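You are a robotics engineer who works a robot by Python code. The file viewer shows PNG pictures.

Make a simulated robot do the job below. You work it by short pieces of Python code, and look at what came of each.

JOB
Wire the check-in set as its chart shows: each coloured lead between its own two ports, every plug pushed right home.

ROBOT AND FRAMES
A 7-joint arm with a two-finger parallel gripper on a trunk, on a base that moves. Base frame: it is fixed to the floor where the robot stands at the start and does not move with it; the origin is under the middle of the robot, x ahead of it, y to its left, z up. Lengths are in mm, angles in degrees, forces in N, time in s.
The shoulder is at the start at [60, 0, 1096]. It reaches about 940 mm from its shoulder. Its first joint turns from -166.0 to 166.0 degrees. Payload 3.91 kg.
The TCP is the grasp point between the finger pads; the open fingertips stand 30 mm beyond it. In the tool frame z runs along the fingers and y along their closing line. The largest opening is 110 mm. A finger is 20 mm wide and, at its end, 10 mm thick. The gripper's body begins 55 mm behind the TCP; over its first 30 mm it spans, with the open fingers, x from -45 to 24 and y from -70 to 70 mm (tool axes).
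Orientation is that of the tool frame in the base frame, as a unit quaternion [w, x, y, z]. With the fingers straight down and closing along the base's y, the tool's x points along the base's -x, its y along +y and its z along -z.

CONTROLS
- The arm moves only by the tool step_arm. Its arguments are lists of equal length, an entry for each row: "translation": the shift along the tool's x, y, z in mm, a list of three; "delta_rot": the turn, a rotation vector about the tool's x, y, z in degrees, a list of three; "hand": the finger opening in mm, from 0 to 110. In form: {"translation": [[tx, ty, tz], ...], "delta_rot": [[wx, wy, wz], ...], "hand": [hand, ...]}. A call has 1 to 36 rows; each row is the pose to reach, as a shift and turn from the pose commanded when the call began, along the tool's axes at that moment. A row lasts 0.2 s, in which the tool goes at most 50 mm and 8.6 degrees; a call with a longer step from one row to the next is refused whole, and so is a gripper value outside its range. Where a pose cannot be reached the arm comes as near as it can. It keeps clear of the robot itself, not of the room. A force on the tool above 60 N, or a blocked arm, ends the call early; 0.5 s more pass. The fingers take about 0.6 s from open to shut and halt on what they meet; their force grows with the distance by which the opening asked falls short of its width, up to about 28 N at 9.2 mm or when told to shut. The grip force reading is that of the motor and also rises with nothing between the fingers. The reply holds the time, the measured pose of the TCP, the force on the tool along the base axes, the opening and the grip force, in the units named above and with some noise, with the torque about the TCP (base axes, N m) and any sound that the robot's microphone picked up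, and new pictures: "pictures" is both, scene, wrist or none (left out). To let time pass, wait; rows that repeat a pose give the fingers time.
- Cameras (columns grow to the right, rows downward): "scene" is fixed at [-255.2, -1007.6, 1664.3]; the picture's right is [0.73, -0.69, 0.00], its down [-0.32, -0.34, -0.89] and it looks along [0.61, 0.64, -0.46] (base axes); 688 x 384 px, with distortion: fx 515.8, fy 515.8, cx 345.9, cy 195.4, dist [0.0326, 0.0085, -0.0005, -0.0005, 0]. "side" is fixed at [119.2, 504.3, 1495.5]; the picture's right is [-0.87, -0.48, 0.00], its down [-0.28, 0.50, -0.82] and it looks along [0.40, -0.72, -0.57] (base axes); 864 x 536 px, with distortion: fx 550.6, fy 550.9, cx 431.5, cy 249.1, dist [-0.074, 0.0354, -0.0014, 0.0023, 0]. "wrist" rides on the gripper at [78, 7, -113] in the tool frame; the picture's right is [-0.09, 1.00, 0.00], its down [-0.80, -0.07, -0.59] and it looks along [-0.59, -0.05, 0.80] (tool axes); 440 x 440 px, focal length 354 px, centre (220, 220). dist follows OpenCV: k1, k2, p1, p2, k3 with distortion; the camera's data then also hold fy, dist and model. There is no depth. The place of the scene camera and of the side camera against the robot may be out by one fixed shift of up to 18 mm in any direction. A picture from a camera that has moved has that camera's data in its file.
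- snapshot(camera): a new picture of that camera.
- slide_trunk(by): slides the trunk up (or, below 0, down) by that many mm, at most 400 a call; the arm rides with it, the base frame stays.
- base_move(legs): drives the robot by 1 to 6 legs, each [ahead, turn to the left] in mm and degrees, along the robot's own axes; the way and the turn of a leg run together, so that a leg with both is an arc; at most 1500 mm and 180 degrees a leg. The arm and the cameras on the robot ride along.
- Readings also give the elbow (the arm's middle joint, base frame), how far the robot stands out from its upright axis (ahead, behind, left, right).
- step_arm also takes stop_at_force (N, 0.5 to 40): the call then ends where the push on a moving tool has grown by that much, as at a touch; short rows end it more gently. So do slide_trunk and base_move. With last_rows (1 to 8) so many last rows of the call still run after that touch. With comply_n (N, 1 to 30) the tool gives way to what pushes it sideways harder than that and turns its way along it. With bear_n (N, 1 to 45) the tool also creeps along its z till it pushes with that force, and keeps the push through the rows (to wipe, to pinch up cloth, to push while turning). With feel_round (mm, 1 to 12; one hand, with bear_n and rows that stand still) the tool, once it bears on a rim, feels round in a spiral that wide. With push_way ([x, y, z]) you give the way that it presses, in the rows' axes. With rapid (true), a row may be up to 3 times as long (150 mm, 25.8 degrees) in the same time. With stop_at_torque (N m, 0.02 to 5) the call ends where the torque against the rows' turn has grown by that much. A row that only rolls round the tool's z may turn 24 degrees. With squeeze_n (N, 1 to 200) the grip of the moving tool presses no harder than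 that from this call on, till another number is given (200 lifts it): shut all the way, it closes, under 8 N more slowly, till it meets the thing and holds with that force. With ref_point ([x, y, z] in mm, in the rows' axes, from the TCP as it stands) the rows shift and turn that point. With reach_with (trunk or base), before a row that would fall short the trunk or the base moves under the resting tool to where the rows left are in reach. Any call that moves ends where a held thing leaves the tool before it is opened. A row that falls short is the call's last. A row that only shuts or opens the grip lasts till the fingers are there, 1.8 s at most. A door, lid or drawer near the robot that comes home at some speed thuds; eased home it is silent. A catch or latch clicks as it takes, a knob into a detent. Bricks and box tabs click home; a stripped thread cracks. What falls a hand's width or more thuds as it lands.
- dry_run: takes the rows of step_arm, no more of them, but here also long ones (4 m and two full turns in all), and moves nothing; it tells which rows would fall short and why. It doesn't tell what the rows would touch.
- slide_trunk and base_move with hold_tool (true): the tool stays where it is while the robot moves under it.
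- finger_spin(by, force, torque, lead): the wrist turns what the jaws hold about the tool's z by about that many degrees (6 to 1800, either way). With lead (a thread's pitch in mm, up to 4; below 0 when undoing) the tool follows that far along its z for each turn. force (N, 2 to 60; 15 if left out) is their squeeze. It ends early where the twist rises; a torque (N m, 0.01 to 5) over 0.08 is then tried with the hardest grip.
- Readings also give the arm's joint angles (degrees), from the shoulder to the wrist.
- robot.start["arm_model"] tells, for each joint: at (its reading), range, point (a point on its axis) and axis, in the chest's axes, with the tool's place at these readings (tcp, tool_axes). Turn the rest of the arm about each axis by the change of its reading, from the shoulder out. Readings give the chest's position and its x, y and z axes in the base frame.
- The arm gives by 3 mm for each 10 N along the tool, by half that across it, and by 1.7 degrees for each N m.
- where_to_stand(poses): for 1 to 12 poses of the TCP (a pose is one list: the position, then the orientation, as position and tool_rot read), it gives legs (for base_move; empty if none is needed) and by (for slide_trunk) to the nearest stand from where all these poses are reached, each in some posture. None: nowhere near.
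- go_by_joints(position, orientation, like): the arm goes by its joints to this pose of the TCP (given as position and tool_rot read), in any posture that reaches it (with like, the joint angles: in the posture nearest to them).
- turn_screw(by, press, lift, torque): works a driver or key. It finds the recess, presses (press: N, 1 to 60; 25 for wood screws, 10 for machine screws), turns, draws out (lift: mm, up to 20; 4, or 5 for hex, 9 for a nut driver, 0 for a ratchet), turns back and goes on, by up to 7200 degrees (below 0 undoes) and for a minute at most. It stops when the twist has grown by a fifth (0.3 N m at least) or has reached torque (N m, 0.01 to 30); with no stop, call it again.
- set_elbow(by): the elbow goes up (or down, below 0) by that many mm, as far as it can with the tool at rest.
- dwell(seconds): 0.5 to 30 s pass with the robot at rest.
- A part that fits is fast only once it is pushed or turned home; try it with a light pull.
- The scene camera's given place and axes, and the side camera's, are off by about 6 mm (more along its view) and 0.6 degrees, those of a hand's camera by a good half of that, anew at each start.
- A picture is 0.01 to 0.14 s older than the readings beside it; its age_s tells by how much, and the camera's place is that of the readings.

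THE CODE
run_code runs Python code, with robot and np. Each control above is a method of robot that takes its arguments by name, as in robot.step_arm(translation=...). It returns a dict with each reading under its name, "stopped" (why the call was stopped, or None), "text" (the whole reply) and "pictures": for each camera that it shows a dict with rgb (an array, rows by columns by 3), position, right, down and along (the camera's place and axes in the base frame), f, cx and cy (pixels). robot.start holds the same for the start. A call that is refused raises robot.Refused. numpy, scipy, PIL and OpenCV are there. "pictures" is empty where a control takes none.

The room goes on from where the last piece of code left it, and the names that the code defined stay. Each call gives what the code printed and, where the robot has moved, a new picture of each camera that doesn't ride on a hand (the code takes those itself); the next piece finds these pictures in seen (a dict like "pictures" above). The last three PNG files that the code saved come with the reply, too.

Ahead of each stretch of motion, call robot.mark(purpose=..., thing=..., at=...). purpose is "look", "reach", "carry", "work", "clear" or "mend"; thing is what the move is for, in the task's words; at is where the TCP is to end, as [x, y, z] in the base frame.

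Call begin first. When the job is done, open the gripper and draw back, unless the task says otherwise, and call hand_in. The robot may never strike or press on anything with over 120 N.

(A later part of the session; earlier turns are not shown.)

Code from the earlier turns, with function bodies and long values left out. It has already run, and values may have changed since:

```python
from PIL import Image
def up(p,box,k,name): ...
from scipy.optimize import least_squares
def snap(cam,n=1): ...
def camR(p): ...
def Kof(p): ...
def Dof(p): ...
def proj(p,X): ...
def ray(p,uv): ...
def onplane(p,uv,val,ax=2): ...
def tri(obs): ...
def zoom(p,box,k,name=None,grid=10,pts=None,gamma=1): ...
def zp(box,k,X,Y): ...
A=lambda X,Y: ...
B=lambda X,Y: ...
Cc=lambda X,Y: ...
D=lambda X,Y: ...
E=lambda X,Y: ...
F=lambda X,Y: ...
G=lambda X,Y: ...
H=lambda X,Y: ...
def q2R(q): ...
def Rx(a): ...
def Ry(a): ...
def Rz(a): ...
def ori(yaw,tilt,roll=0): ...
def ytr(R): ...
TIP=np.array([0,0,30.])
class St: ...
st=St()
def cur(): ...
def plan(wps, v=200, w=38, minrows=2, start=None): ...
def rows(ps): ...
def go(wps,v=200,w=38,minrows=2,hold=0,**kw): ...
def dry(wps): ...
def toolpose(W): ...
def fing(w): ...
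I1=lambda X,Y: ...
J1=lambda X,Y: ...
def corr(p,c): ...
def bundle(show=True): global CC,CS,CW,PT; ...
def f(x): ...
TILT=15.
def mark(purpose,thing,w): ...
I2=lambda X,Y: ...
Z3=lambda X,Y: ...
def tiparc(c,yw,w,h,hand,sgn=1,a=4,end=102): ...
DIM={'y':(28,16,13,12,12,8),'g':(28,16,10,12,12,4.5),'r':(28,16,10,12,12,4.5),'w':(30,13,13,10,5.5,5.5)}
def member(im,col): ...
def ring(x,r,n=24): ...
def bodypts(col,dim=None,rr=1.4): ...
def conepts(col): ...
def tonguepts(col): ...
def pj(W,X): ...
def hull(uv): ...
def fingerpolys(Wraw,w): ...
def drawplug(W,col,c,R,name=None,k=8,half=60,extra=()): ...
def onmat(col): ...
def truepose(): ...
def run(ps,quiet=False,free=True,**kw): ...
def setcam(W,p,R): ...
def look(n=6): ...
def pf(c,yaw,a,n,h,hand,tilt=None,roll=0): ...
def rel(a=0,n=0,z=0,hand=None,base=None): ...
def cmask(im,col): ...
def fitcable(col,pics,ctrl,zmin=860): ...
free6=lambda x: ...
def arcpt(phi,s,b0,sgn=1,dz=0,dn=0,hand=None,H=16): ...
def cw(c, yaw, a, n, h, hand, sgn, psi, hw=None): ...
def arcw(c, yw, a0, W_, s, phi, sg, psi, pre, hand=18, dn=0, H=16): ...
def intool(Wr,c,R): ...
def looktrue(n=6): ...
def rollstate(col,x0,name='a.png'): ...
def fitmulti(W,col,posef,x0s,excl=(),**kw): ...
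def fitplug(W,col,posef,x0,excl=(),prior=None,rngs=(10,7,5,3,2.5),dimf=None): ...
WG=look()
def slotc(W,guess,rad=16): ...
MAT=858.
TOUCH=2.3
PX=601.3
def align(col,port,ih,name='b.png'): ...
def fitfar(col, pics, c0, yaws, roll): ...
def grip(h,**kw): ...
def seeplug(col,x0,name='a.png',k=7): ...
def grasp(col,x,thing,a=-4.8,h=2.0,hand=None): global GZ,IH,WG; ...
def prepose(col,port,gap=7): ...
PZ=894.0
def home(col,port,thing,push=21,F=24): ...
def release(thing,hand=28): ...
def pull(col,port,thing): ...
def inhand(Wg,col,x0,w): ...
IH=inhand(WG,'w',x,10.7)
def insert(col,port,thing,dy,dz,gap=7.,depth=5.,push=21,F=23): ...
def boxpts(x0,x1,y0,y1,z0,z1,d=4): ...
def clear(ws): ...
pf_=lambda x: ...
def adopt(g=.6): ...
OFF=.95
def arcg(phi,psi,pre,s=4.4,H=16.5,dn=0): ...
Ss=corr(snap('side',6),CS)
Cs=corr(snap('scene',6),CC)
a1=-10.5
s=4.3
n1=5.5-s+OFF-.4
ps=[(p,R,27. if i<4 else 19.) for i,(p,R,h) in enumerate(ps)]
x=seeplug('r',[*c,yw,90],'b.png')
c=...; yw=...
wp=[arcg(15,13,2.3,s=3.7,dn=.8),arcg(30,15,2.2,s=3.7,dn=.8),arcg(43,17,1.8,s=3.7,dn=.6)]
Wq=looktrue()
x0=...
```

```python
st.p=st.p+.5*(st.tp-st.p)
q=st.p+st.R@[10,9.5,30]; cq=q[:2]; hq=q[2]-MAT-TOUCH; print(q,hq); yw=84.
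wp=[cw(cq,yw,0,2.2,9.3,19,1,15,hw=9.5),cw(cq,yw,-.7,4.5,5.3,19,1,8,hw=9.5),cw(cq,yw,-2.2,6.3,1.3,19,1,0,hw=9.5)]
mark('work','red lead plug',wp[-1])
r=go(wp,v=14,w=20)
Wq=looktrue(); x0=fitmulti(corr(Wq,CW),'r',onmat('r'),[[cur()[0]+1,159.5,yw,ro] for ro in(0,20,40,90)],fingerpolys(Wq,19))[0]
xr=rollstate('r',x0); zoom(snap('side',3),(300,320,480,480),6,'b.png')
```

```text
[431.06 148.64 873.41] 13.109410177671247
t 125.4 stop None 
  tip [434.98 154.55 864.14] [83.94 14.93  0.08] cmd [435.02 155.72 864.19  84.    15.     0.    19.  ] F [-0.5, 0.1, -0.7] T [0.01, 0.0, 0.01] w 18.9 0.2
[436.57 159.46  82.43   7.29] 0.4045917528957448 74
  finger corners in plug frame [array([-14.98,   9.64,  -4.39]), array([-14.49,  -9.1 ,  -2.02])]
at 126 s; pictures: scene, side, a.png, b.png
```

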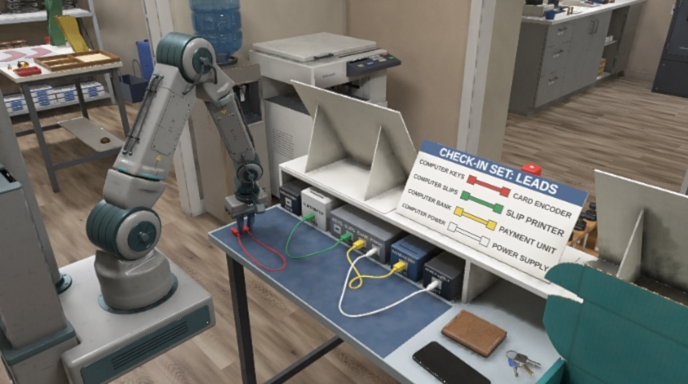

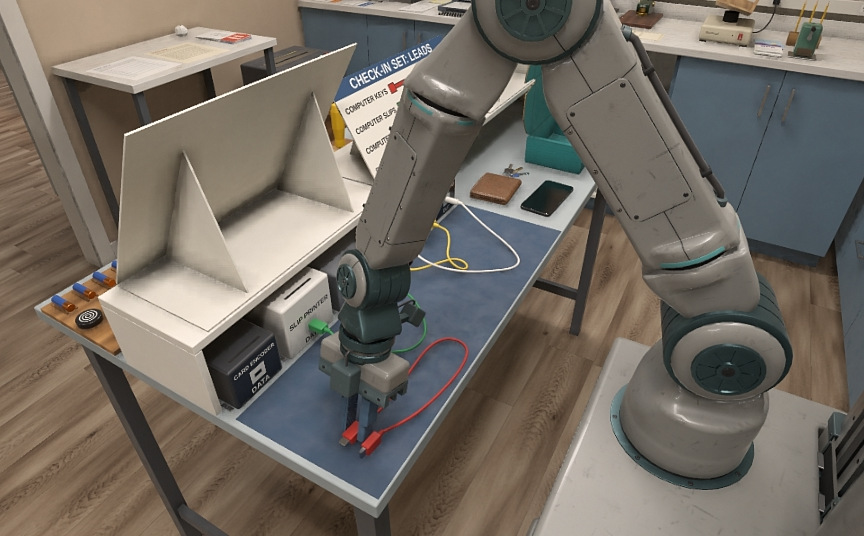

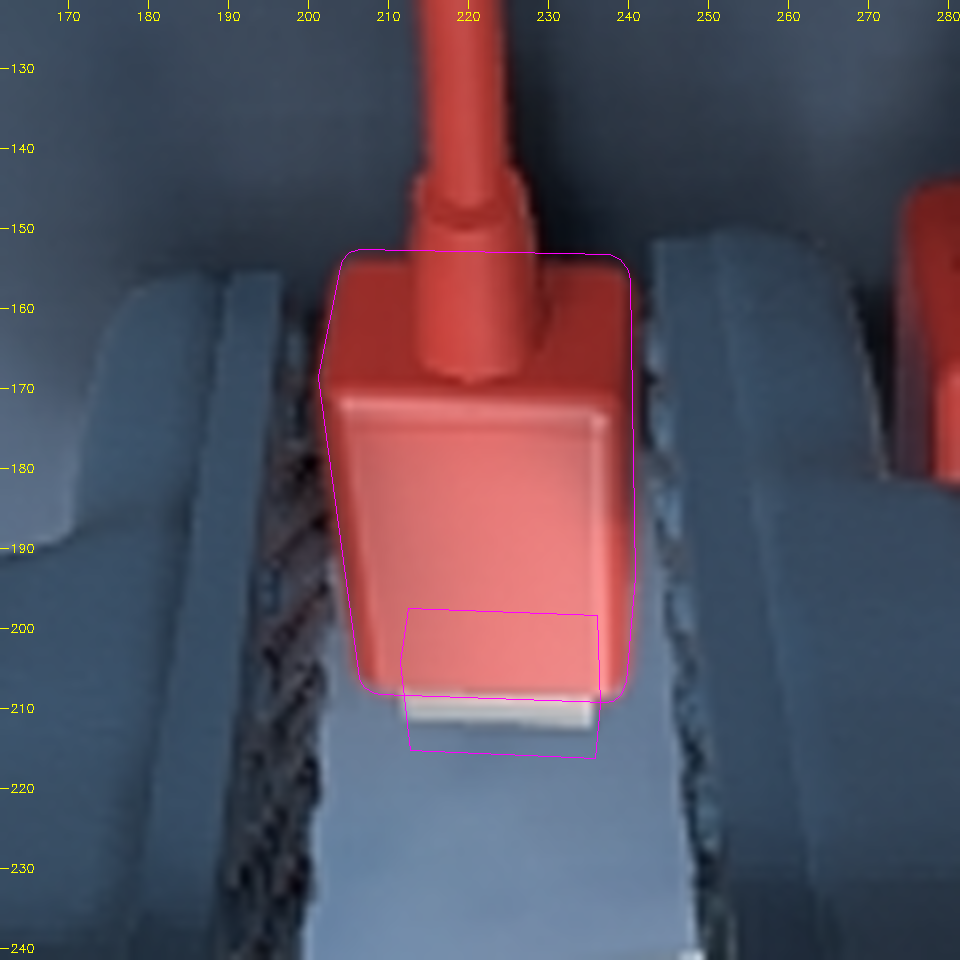

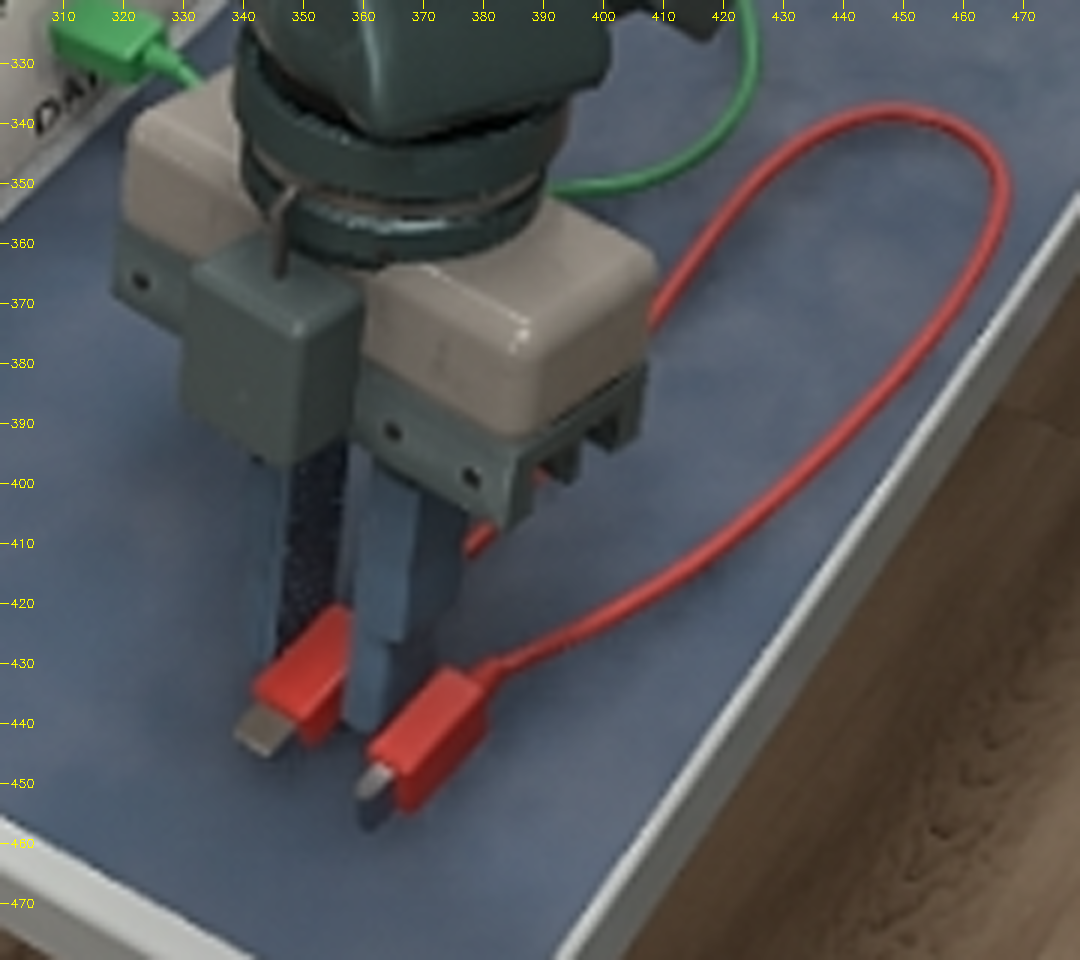

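```python
WGg=WG; IHg=IH
w=rel(.6,-.5,0); mark('reach','red lead plug',w)
r=run([(w[:3]-st.R@TIP,st.R,0.)]); WG=look(8)
a=zoom(WG,(185,130,260,225),10); b=zoom(WGg,(185,130,260,225),10); Image.fromarray(np.hstack([a,b])).save('a.png')
for nm,W_ in(('red',WG),('green',WGg)):
    pr=W_['rgb'][145:222,230:234].astype(float).mean(1); print(nm,[(145+i,*p.astype(int).tolist()) for i,p in enumerate(pr) if not 176<145+i<204])
```

```text
t 126.2 stop None 
  tip [435.77 156.27 863.02] [83.92 14.95  0.18] cmd [435.58 155.8  864.17  83.99  14.99   0.02   0.  ] F [0.3, 0.6, 0.3] T [0.04, -0.04, 0.01] w 16.0 27.1
red [(145, 15, 20, 29), (146, 13, 19, 27), (147, 11, 17, 24), (148, 10, 15, 23), (149, 9, 14, 20), (150, 9, 13, 20), (151, 10, 13, 19), (152, 16, 9, 14), (153, 38, 10, 13), (154, 84, 28, 28), (155, 107, 34, 32), (156, 110, 31, 28), (157, 112, 32, 29), (158, 113, 32, 29), (159, 116, 33, 31), (160, 121, 36, 33), (161, 124, 36, 34), (162, 127, 37, 34), (163, 130, 39, 35), (164, 132, 39, 35), (165, 132, 38, 34), (166, 132, 38, 35), (167, 133, 38, 35), (168, 134, 38, 35), (169, 138, 39, 35), (170, 155, 52, 49), (171, 171, 73, 72), (172, 191, 102, 102), (173, 186, 102, 102), (174, 189, 104, 104), (175, 175, 88, 88), (176, 193, 107, 107), (204, 231, 141, 141), (205, 231, 141, 141), (206, 228, 142, 142), (207, 209, 143, 144), (208, 223, 190, 192), (209, 193, 186, 189), (210, 171, 175, 181), (211, 130, 141, 153), (212, 96, 113, 132), (213, 95, 115, 140), (214, 97, 118, 144), (215, 97, 118, 144), (216, 98, 120, 146), (217, 100, 121, 147), (218, 100, 122, 148), (219, 102, 123, 150), (220, 102, 124, 150), (221, 102, 124, 151)]
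green [(145, 24, 31, 40), (146, 23, 30, 39), (147, 21, 28, 37), (148, 19, 26, 35), (149, 18, 26, 34), (150, 16, 26, 32), (151, 9, 26, 24), (152, 17, 48, 33), (153, 26, 70, 43), (154, 22, 70, 39), (155, 22, 71, 39), (156, 23, 73, 40), (157, 24, 75, 42), (158, 24, 77, 43), (159, 25, 79, 45), (160, 26, 81, 46), (161, 27, 83, 47), (162, 27, 84, 47), (163, 28, 85, 48), (164, 28, 86, 49), (165, 26, 87, 47), (166, 34, 98, 56), (167, 46, 114, 69), (168, 58, 126, 81), (169, 76, 142, 99), (170, 82, 145, 104), (171, 86, 149, 108), (172, 81, 144, 103), (173, 86, 150, 107), (174, 88, 151, 110), (175, 91, 153, 112), (176, 93, 155, 114), (204, 134, 209, 163), (205, 136, 210, 165), (206, 137, 209, 166), (207, 141, 204, 166), (208, 167, 207, 185), (209, 245, 255, 254), (210, 249, 254, 255), (211, 250, 253, 254), (212, 245, 250, 252), (213, 227, 236, 245), (214, 105, 119, 137), (215, 97, 116, 141), (216, 99, 121, 149), (217, 97, 120, 149), (218, 96, 120, 148), (219, 96, 120, 148), (220, 95, 120, 148), (221, 95, 119, 148)]
at 126 s; pictures: scene, side, a.png
```

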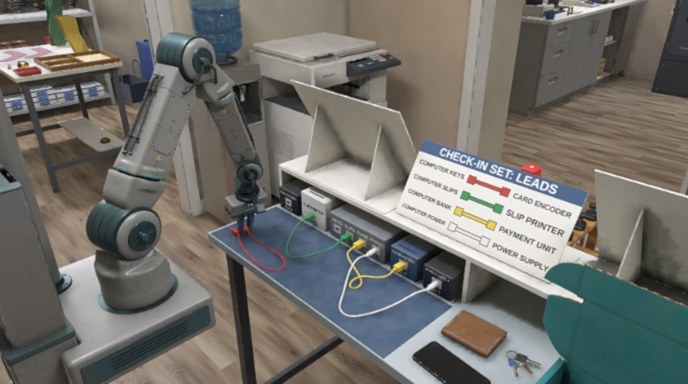

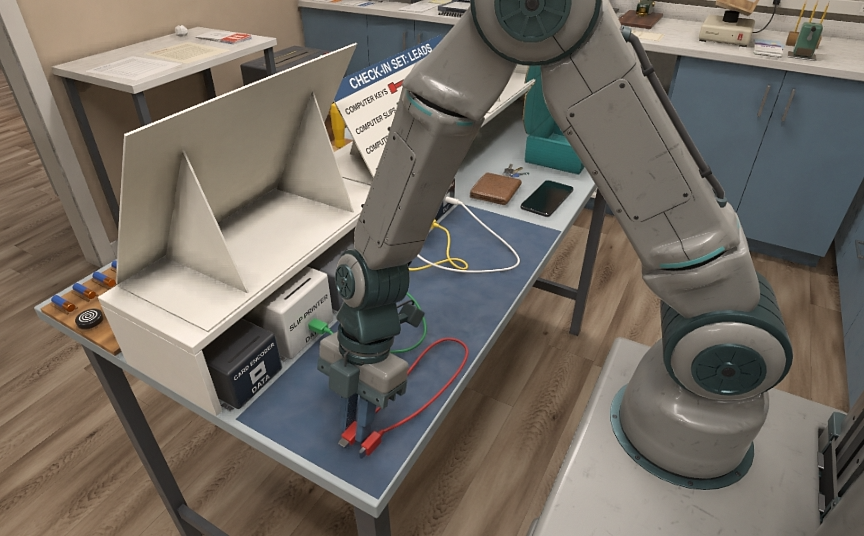

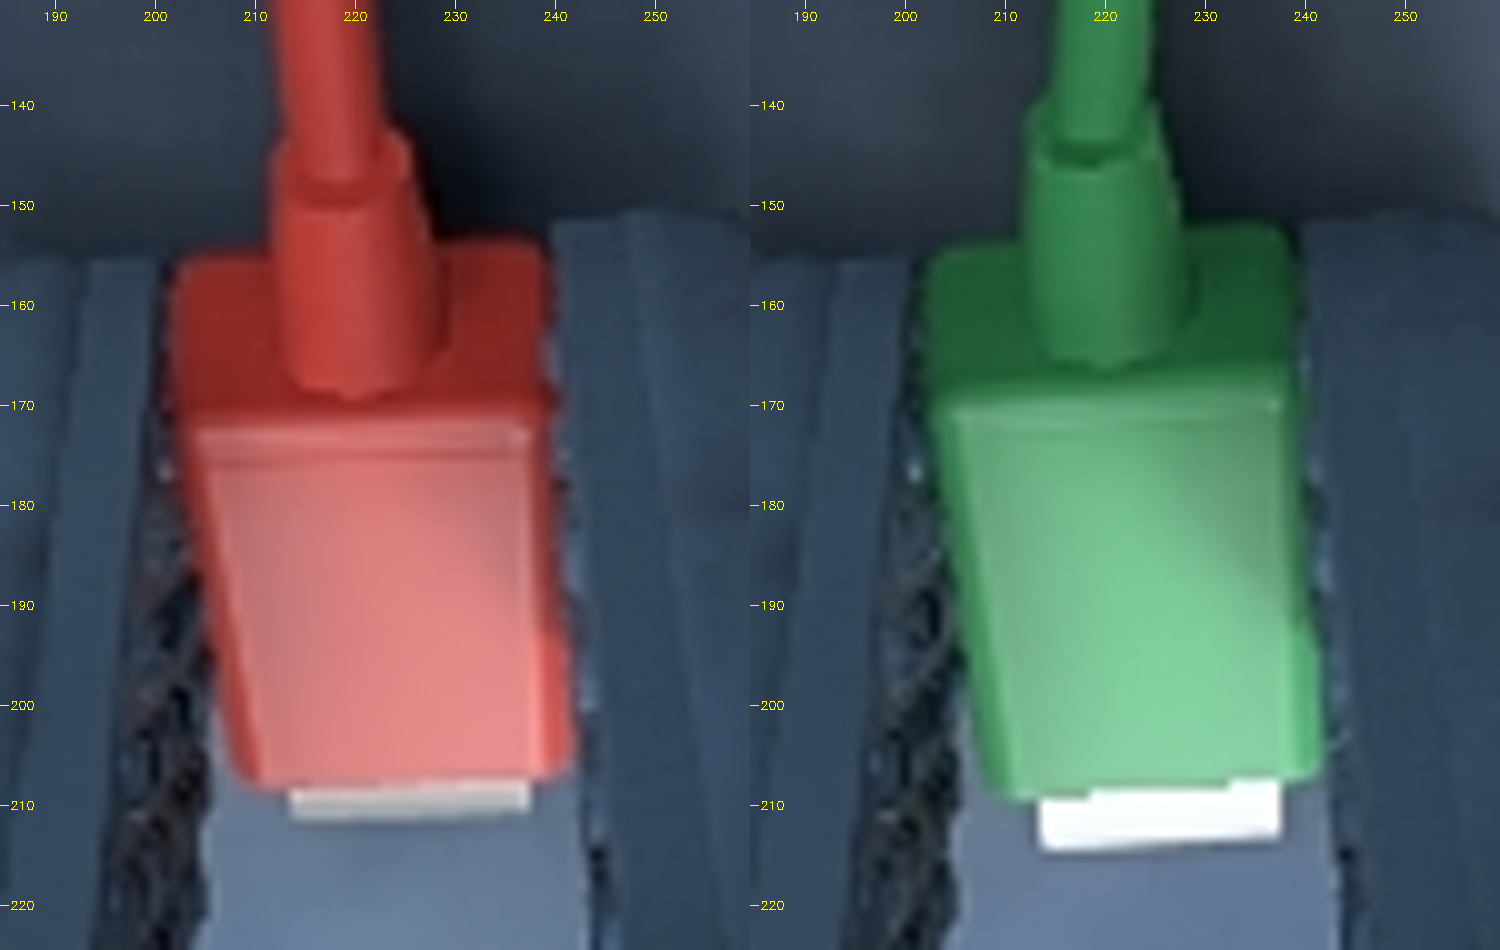

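```python
L=27.4; FP=np.array([[-L/2-10,0,3.2],[-L/2,0,4.1],[-L/2+.3,0,-5.3],[-L/2+.3,0,5.3],[L/2-.4,0,5.3],[L/2+8,0,2.25]]); dv=np.array([4.1,2.7,1.5,3.0,-.6,-2.7])
Wt=corr(setcam(WG,np.zeros(3),np.eye(3)),CW); v0=pj(Wt,IHg[0]+FP@IHg[1].T)[:,1]
def ihp(x): return IHg[0]+IHg[1]@[x[0],0,x[1]],IHg[1]@Ry(x[2])
def f(x):
    c_,R_=ihp(x); return np.r_[pj(Wt,c_+FP@R_.T)[:,1]-v0-dv,(x[1]-13.7*np.sin(np.radians(x[2]))-.4)*2]
rr=least_squares(f,[0,1,5]); print(rr.x,rr.fun); IH=ihp(rr.x); pit=rr.x[2]
def prepose(col,port,gap=7,tilt=TILT,roll=0):
    L,w,h,tl=DIM[col][:4]; R=ori(0,tilt,roll); off=R@(IH[0]+IH[1]@[L/2+tl,0,0]-TIP)
    return np.r_[np.array([PX-gap,PT[port][1],PZ])-off,0,tilt,roll,0]
if 2<pit<9:
    w=prepose('r','keys',tilt=15+pit,roll=-1); b0=cur(); print(w)
    wp=[[b0[0]+14,b0[1]-4,893,78,16,0,0],[505,85,925,50,18,0,0],[535,-5,920,20,w[4],-1,0],[554,-58,900,3,w[4],-1,0],w]
    ps=plan(wp,v=125); print(clear(ps))
    mark('carry','red lead plug to computer KEYS port',wp[-1])
    r=run(ps); adopt(.3)
    Wb,tip=align('r','keys',IH); zoom(snap('side',3),(280,250,510,480),6,'c.png')
```

```text
[-1.54  1.68  5.46] [ 0.07  0.21 -0.46  0.1  -0.23  0.36 -0.05]
[566.83 -64.79 892.     0.    20.46  -1.     0.  ]
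{'enc': 99.1, 'prn': 45.1, 'pc': 52.4, 'shelf': 35.7, 'wall': 132.2}
t 129.5 stop None 
  tip [565.22 -62.7  892.66] [-0.01 20.52 -0.84] cmd [566.83 -64.79 892.    -0.    20.46  -1.     0.  ] F [0.2, 0.1, 0.4] T [0.04, 0.0, 0.04] w 16.0 27.6
tongue tip [593.37 -64.51 894.39] port [601.3  -65.71 894.08]
at 129 s; pictures: scene, side, b.png, c.png
```

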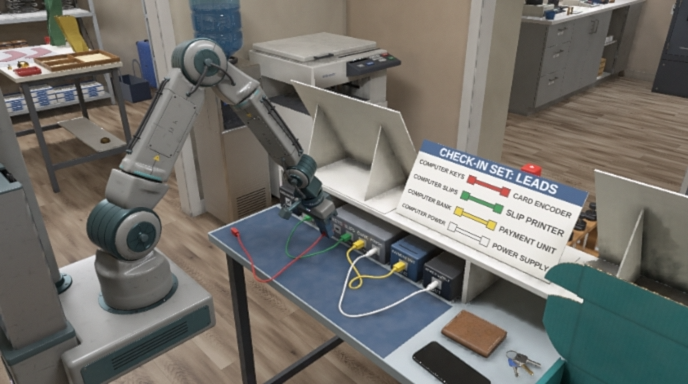

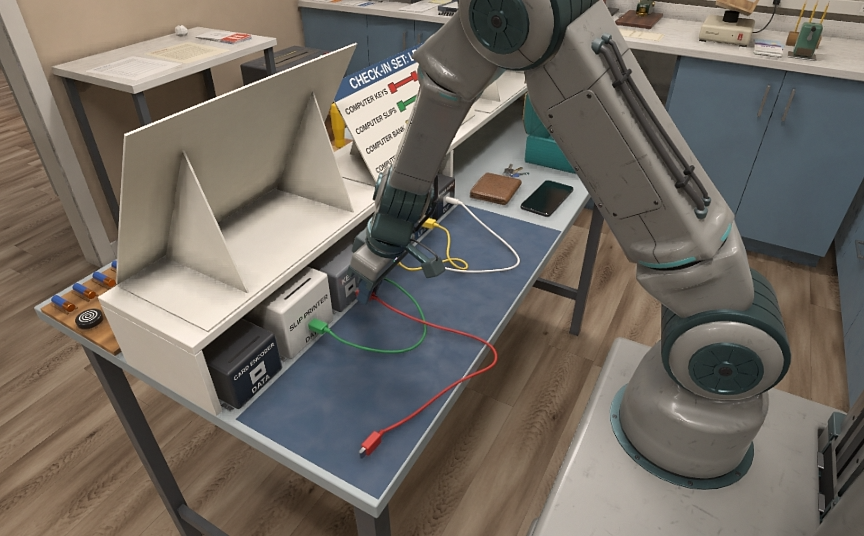

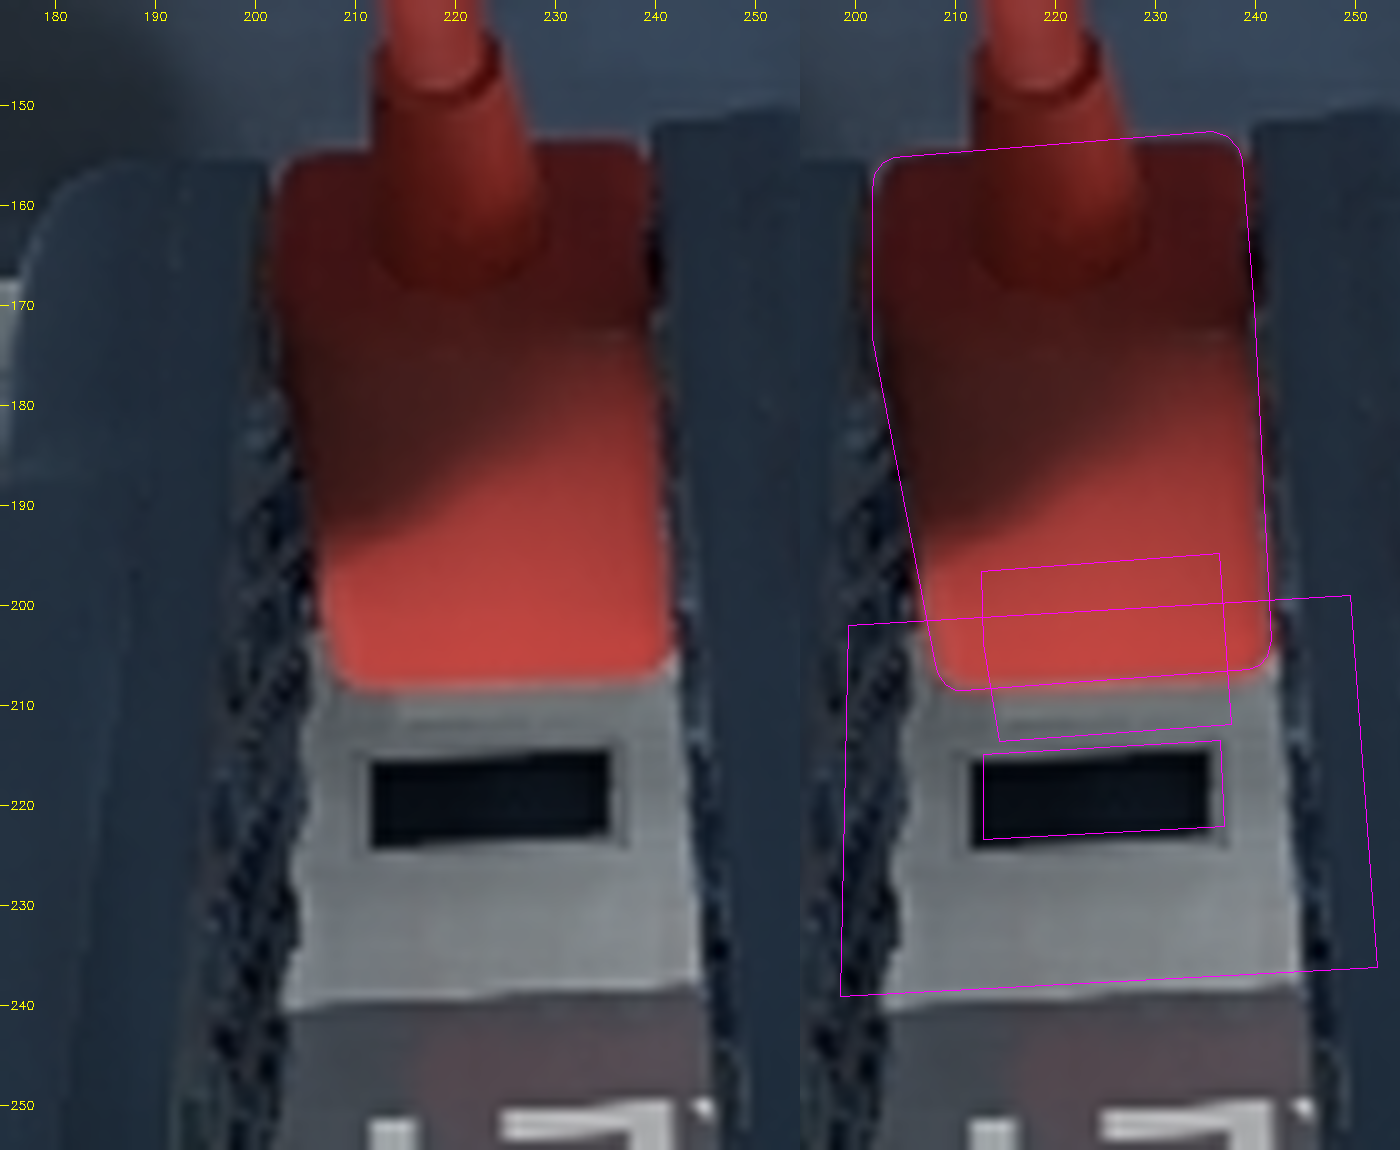

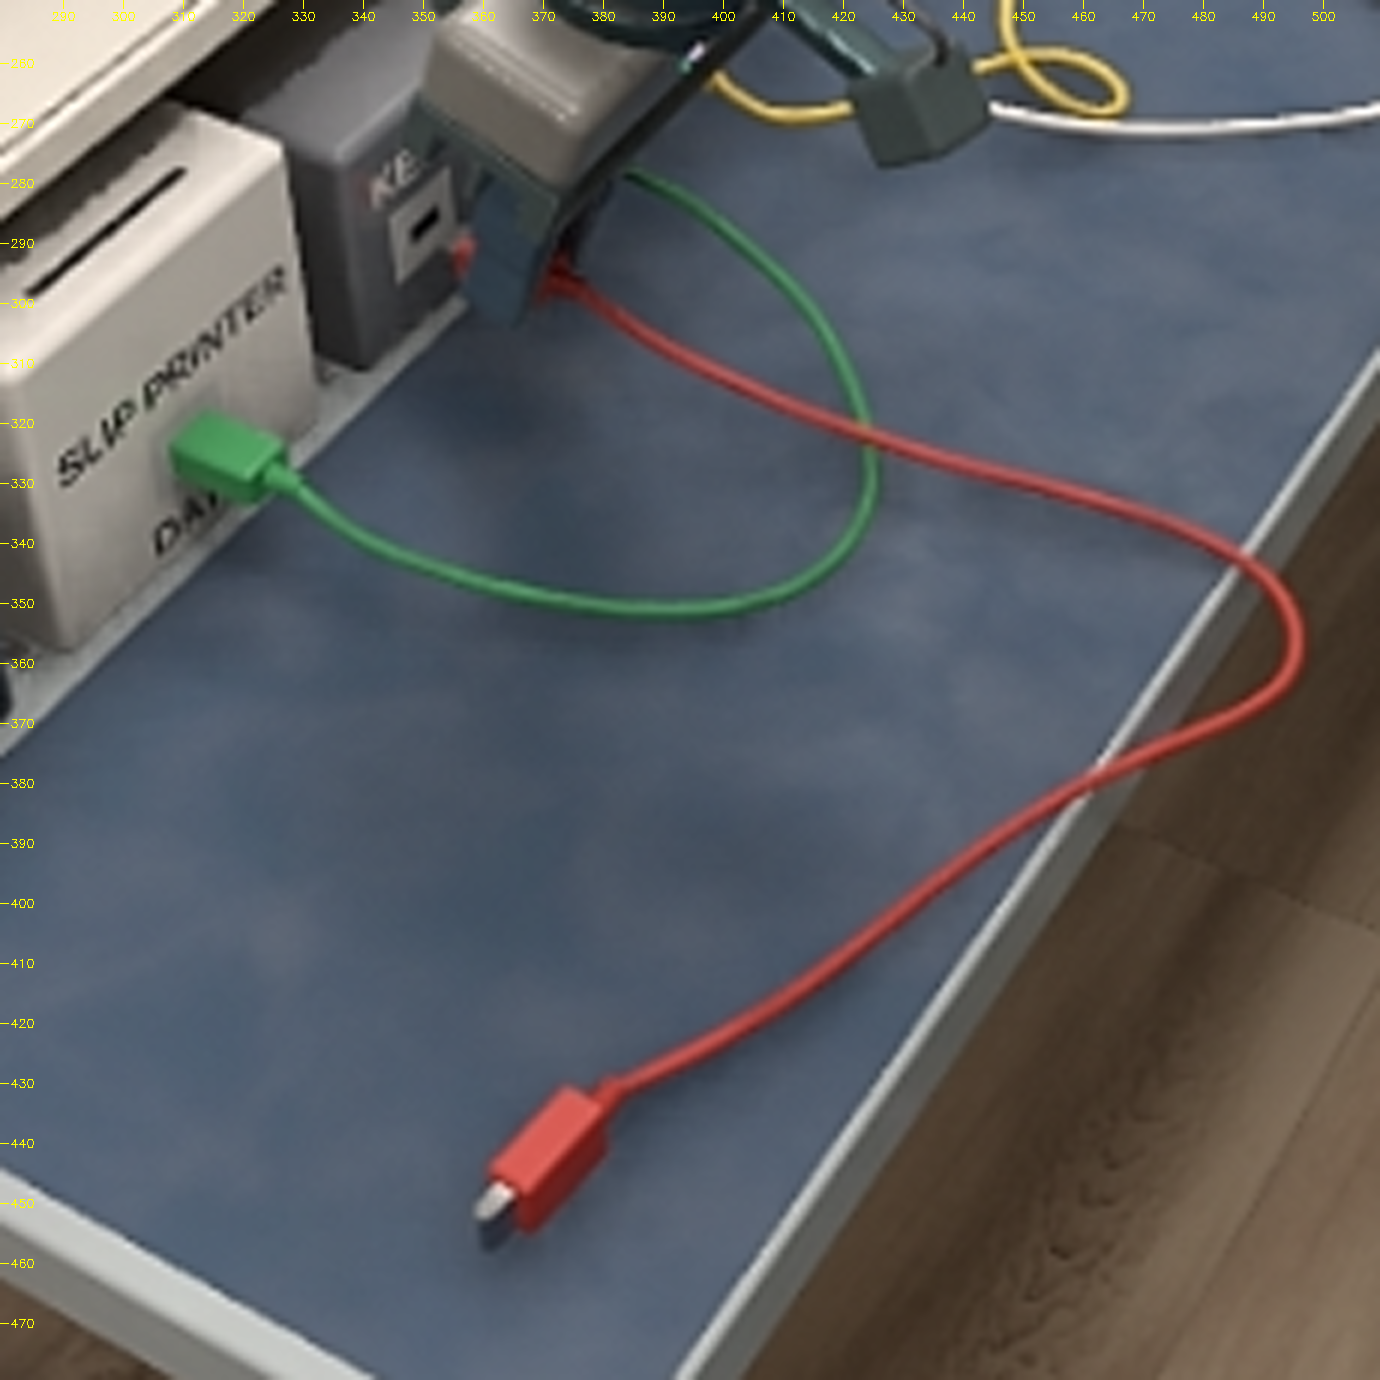

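```python
insert('r','keys','red lead plug into computer KEYS port',-1.85,0.1,gap=8.3,push=19,F=22)
Ss=corr(snap('side',6),CS); Cs=corr(snap('scene',6),CC); xs=fitfar('r',[Ss,Cs],[404,160],[82,88],90); zoom(Ss,(280,250,510,480),5,'c.png')
```

```text
t 131.0 stop None 
  tip [576.74 -65.36 892.02] [ 0.18 20.14 -0.82] cmd [579.19 -65.44 892.48  -0.01  20.49  -0.93   0.  ] F [-5.5, 0.2, 1.2] T [0.01, 0.1, 0.05] w 16.0 27.2
t 132.9 stop stopped in row 7: the force on the tool changed by as much as was asked; the commanded pose now lies on the row's line, as far along as the tool got 
  tip [583.28 -64.45 891.72] [ 0.21 19.63 -0.71] cmd [598.19 -65.4  892.72  -0.01  20.49  -0.93   0.  ] F [-7.4, 1.6, 2.6] T [0.03, 0.07, 0.04] w 16.0 26.8
    {'heard': 'snap'}
tongue tip [611.17 -65.51 893.89] port [601.3  -65.71 894.08]
t 133.9 stop None 
  tip [583.82 -64.4  891.63] [ 0.09 20.47 -0.9 ] cmd [578.7  -64.59 891.88  -0.01  20.49  -0.93   0.  ] F [3.8, 1.6, -0.9] T [0.02, -0.1, 0.05] w 16.0 26.8
tongue tip [606.17 -65.51 893.89] port [601.3  -65.71 894.08]
[403.69 159.02  84.32] 0.23690207989974013 33
[404.56 162.56  83.92] 0.16996983385477316 15
at 134 s; pictures: scene, side, a.png, b.png, c.png
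```

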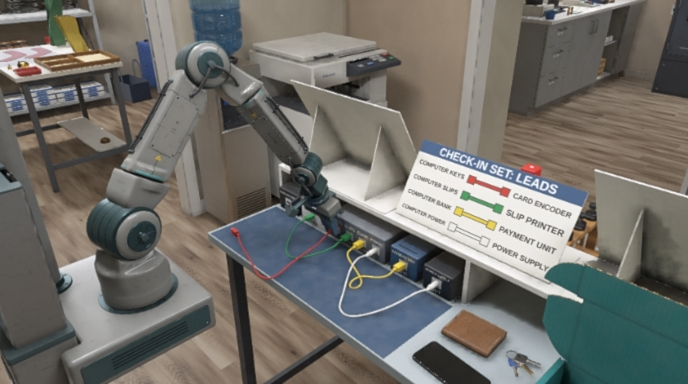

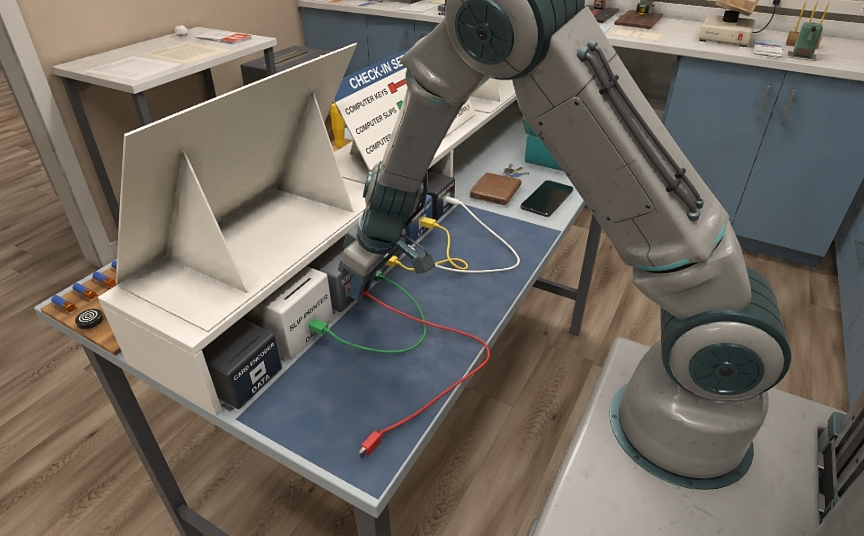

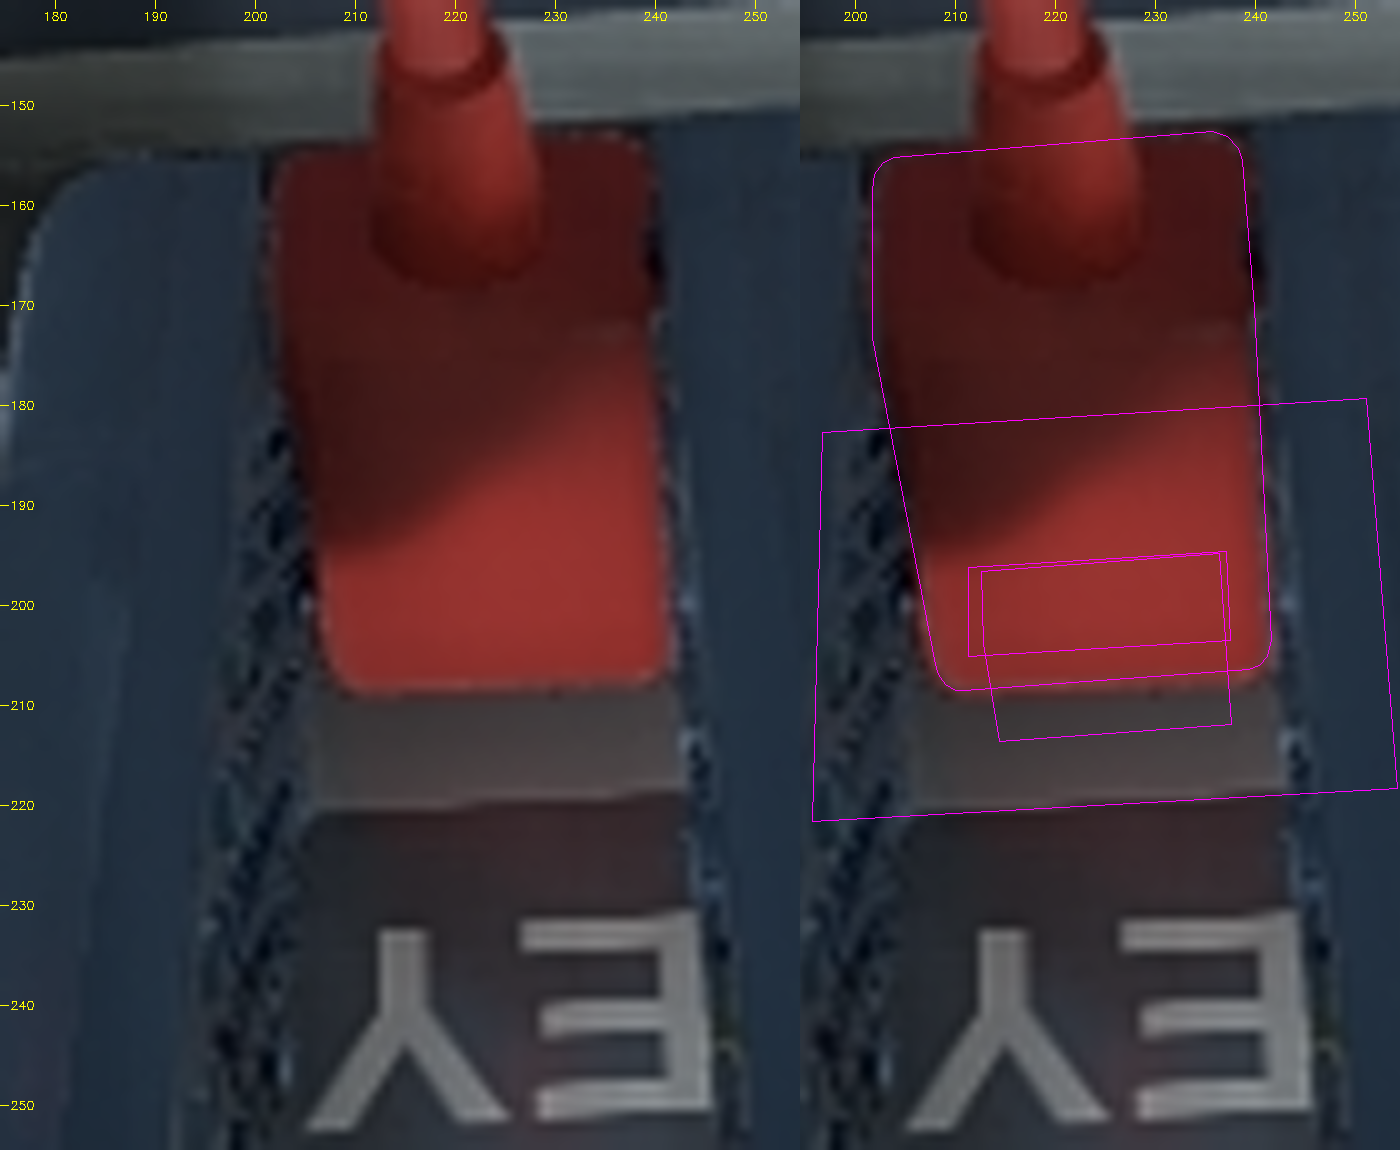

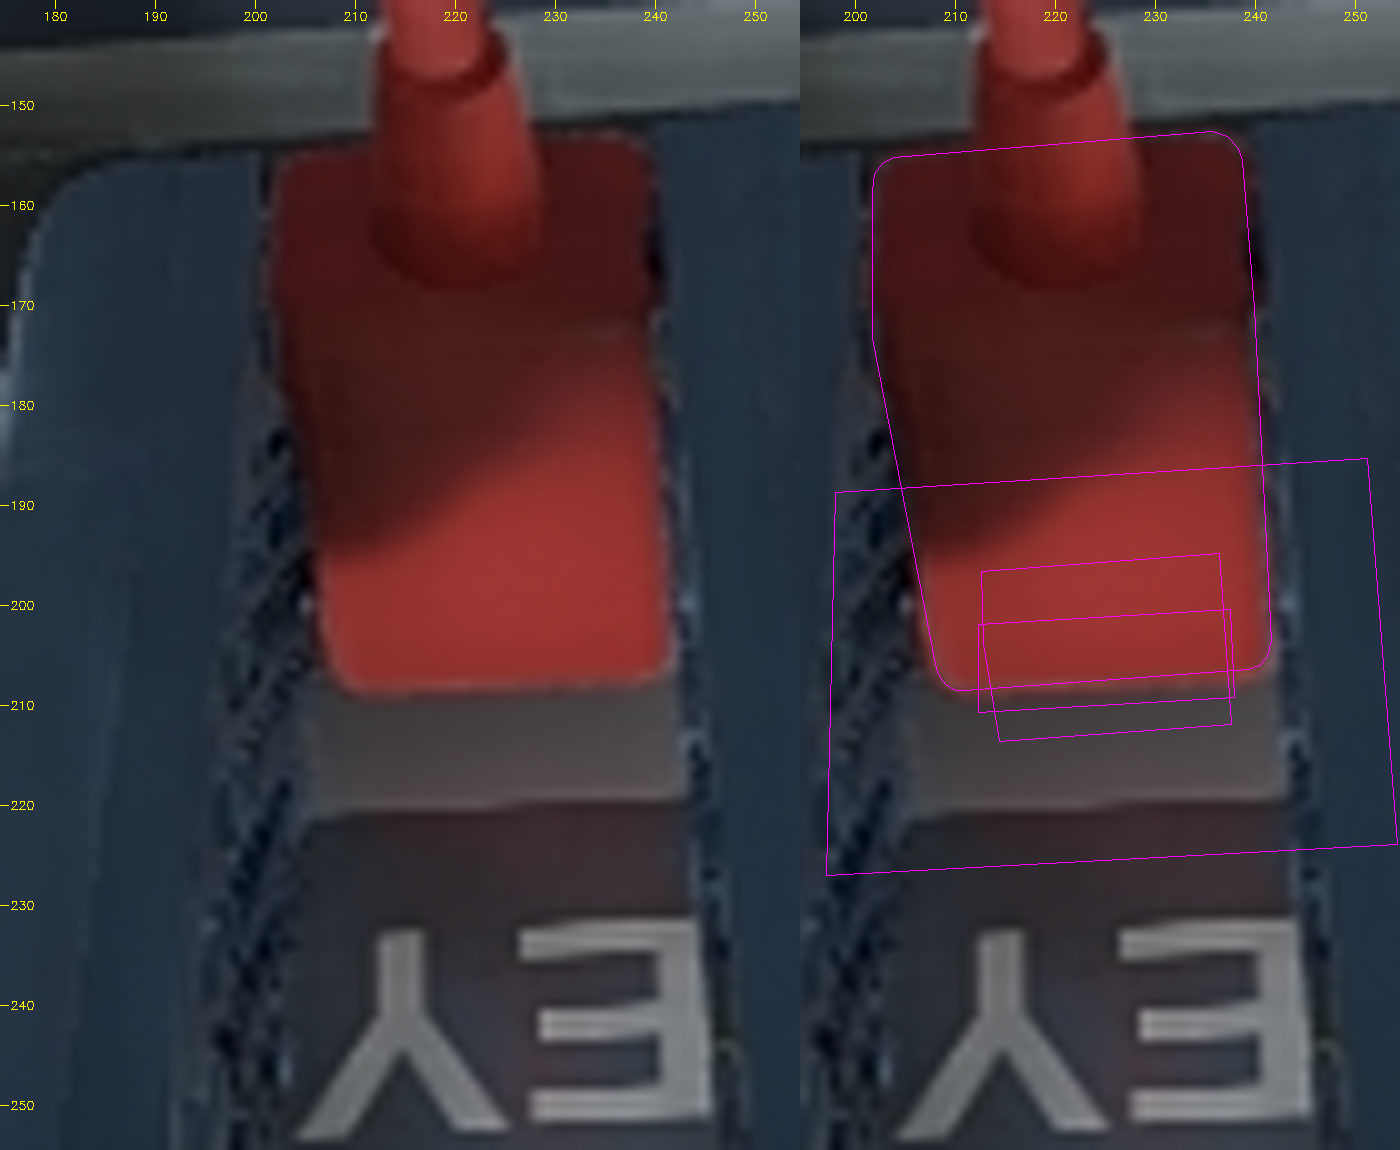

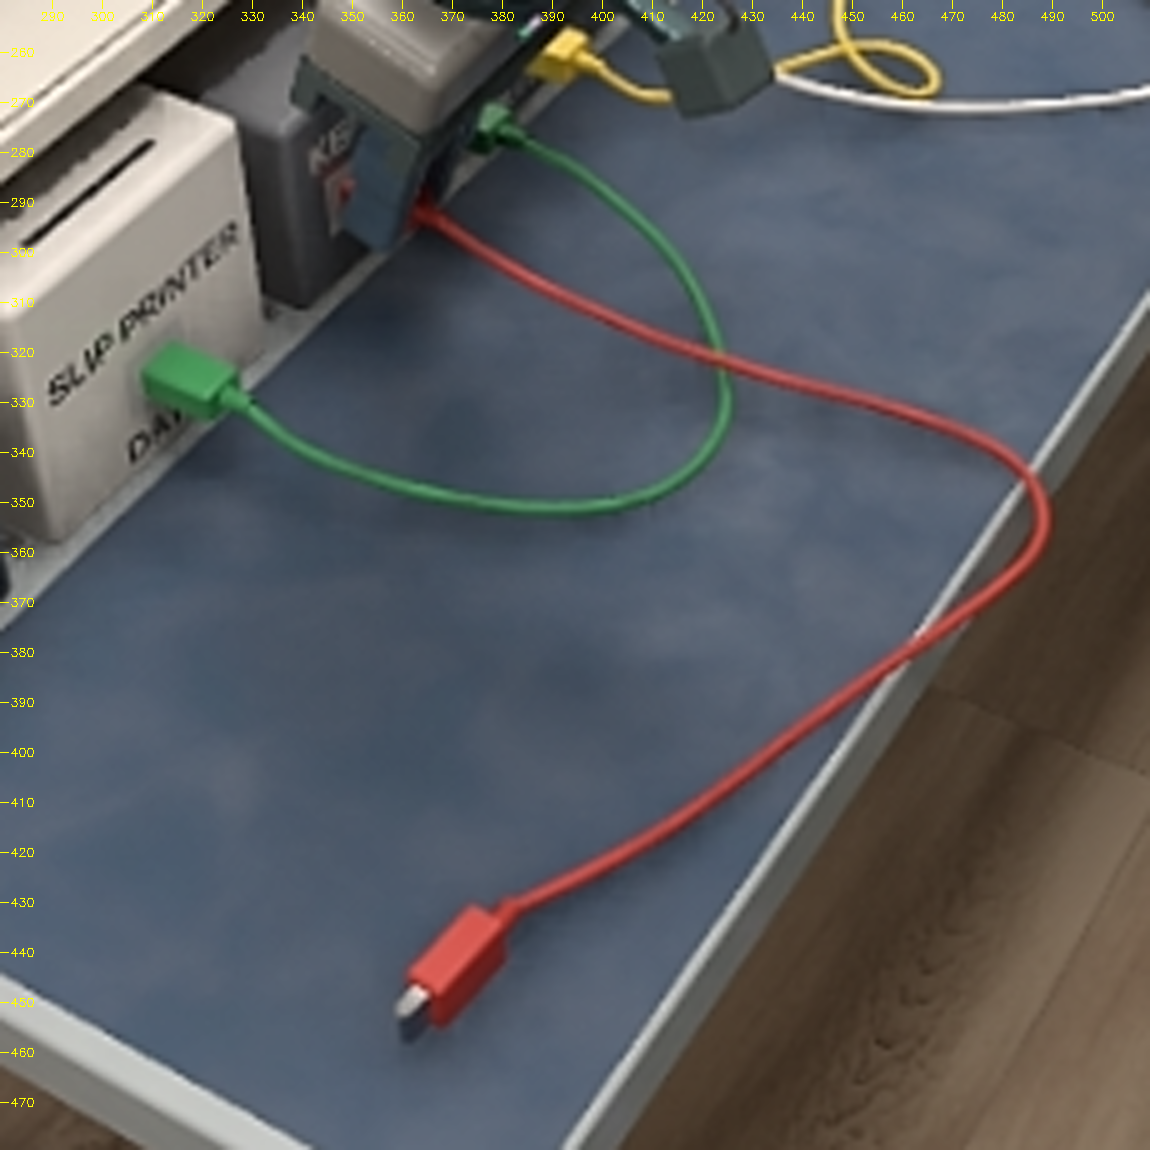

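```python
import inspect
print(cur())
```

```text
[578.7  -64.59 891.88  -0.01  20.49  -0.93   0.  ]
at 134 s; pictures: none, as the robot has not moved
```

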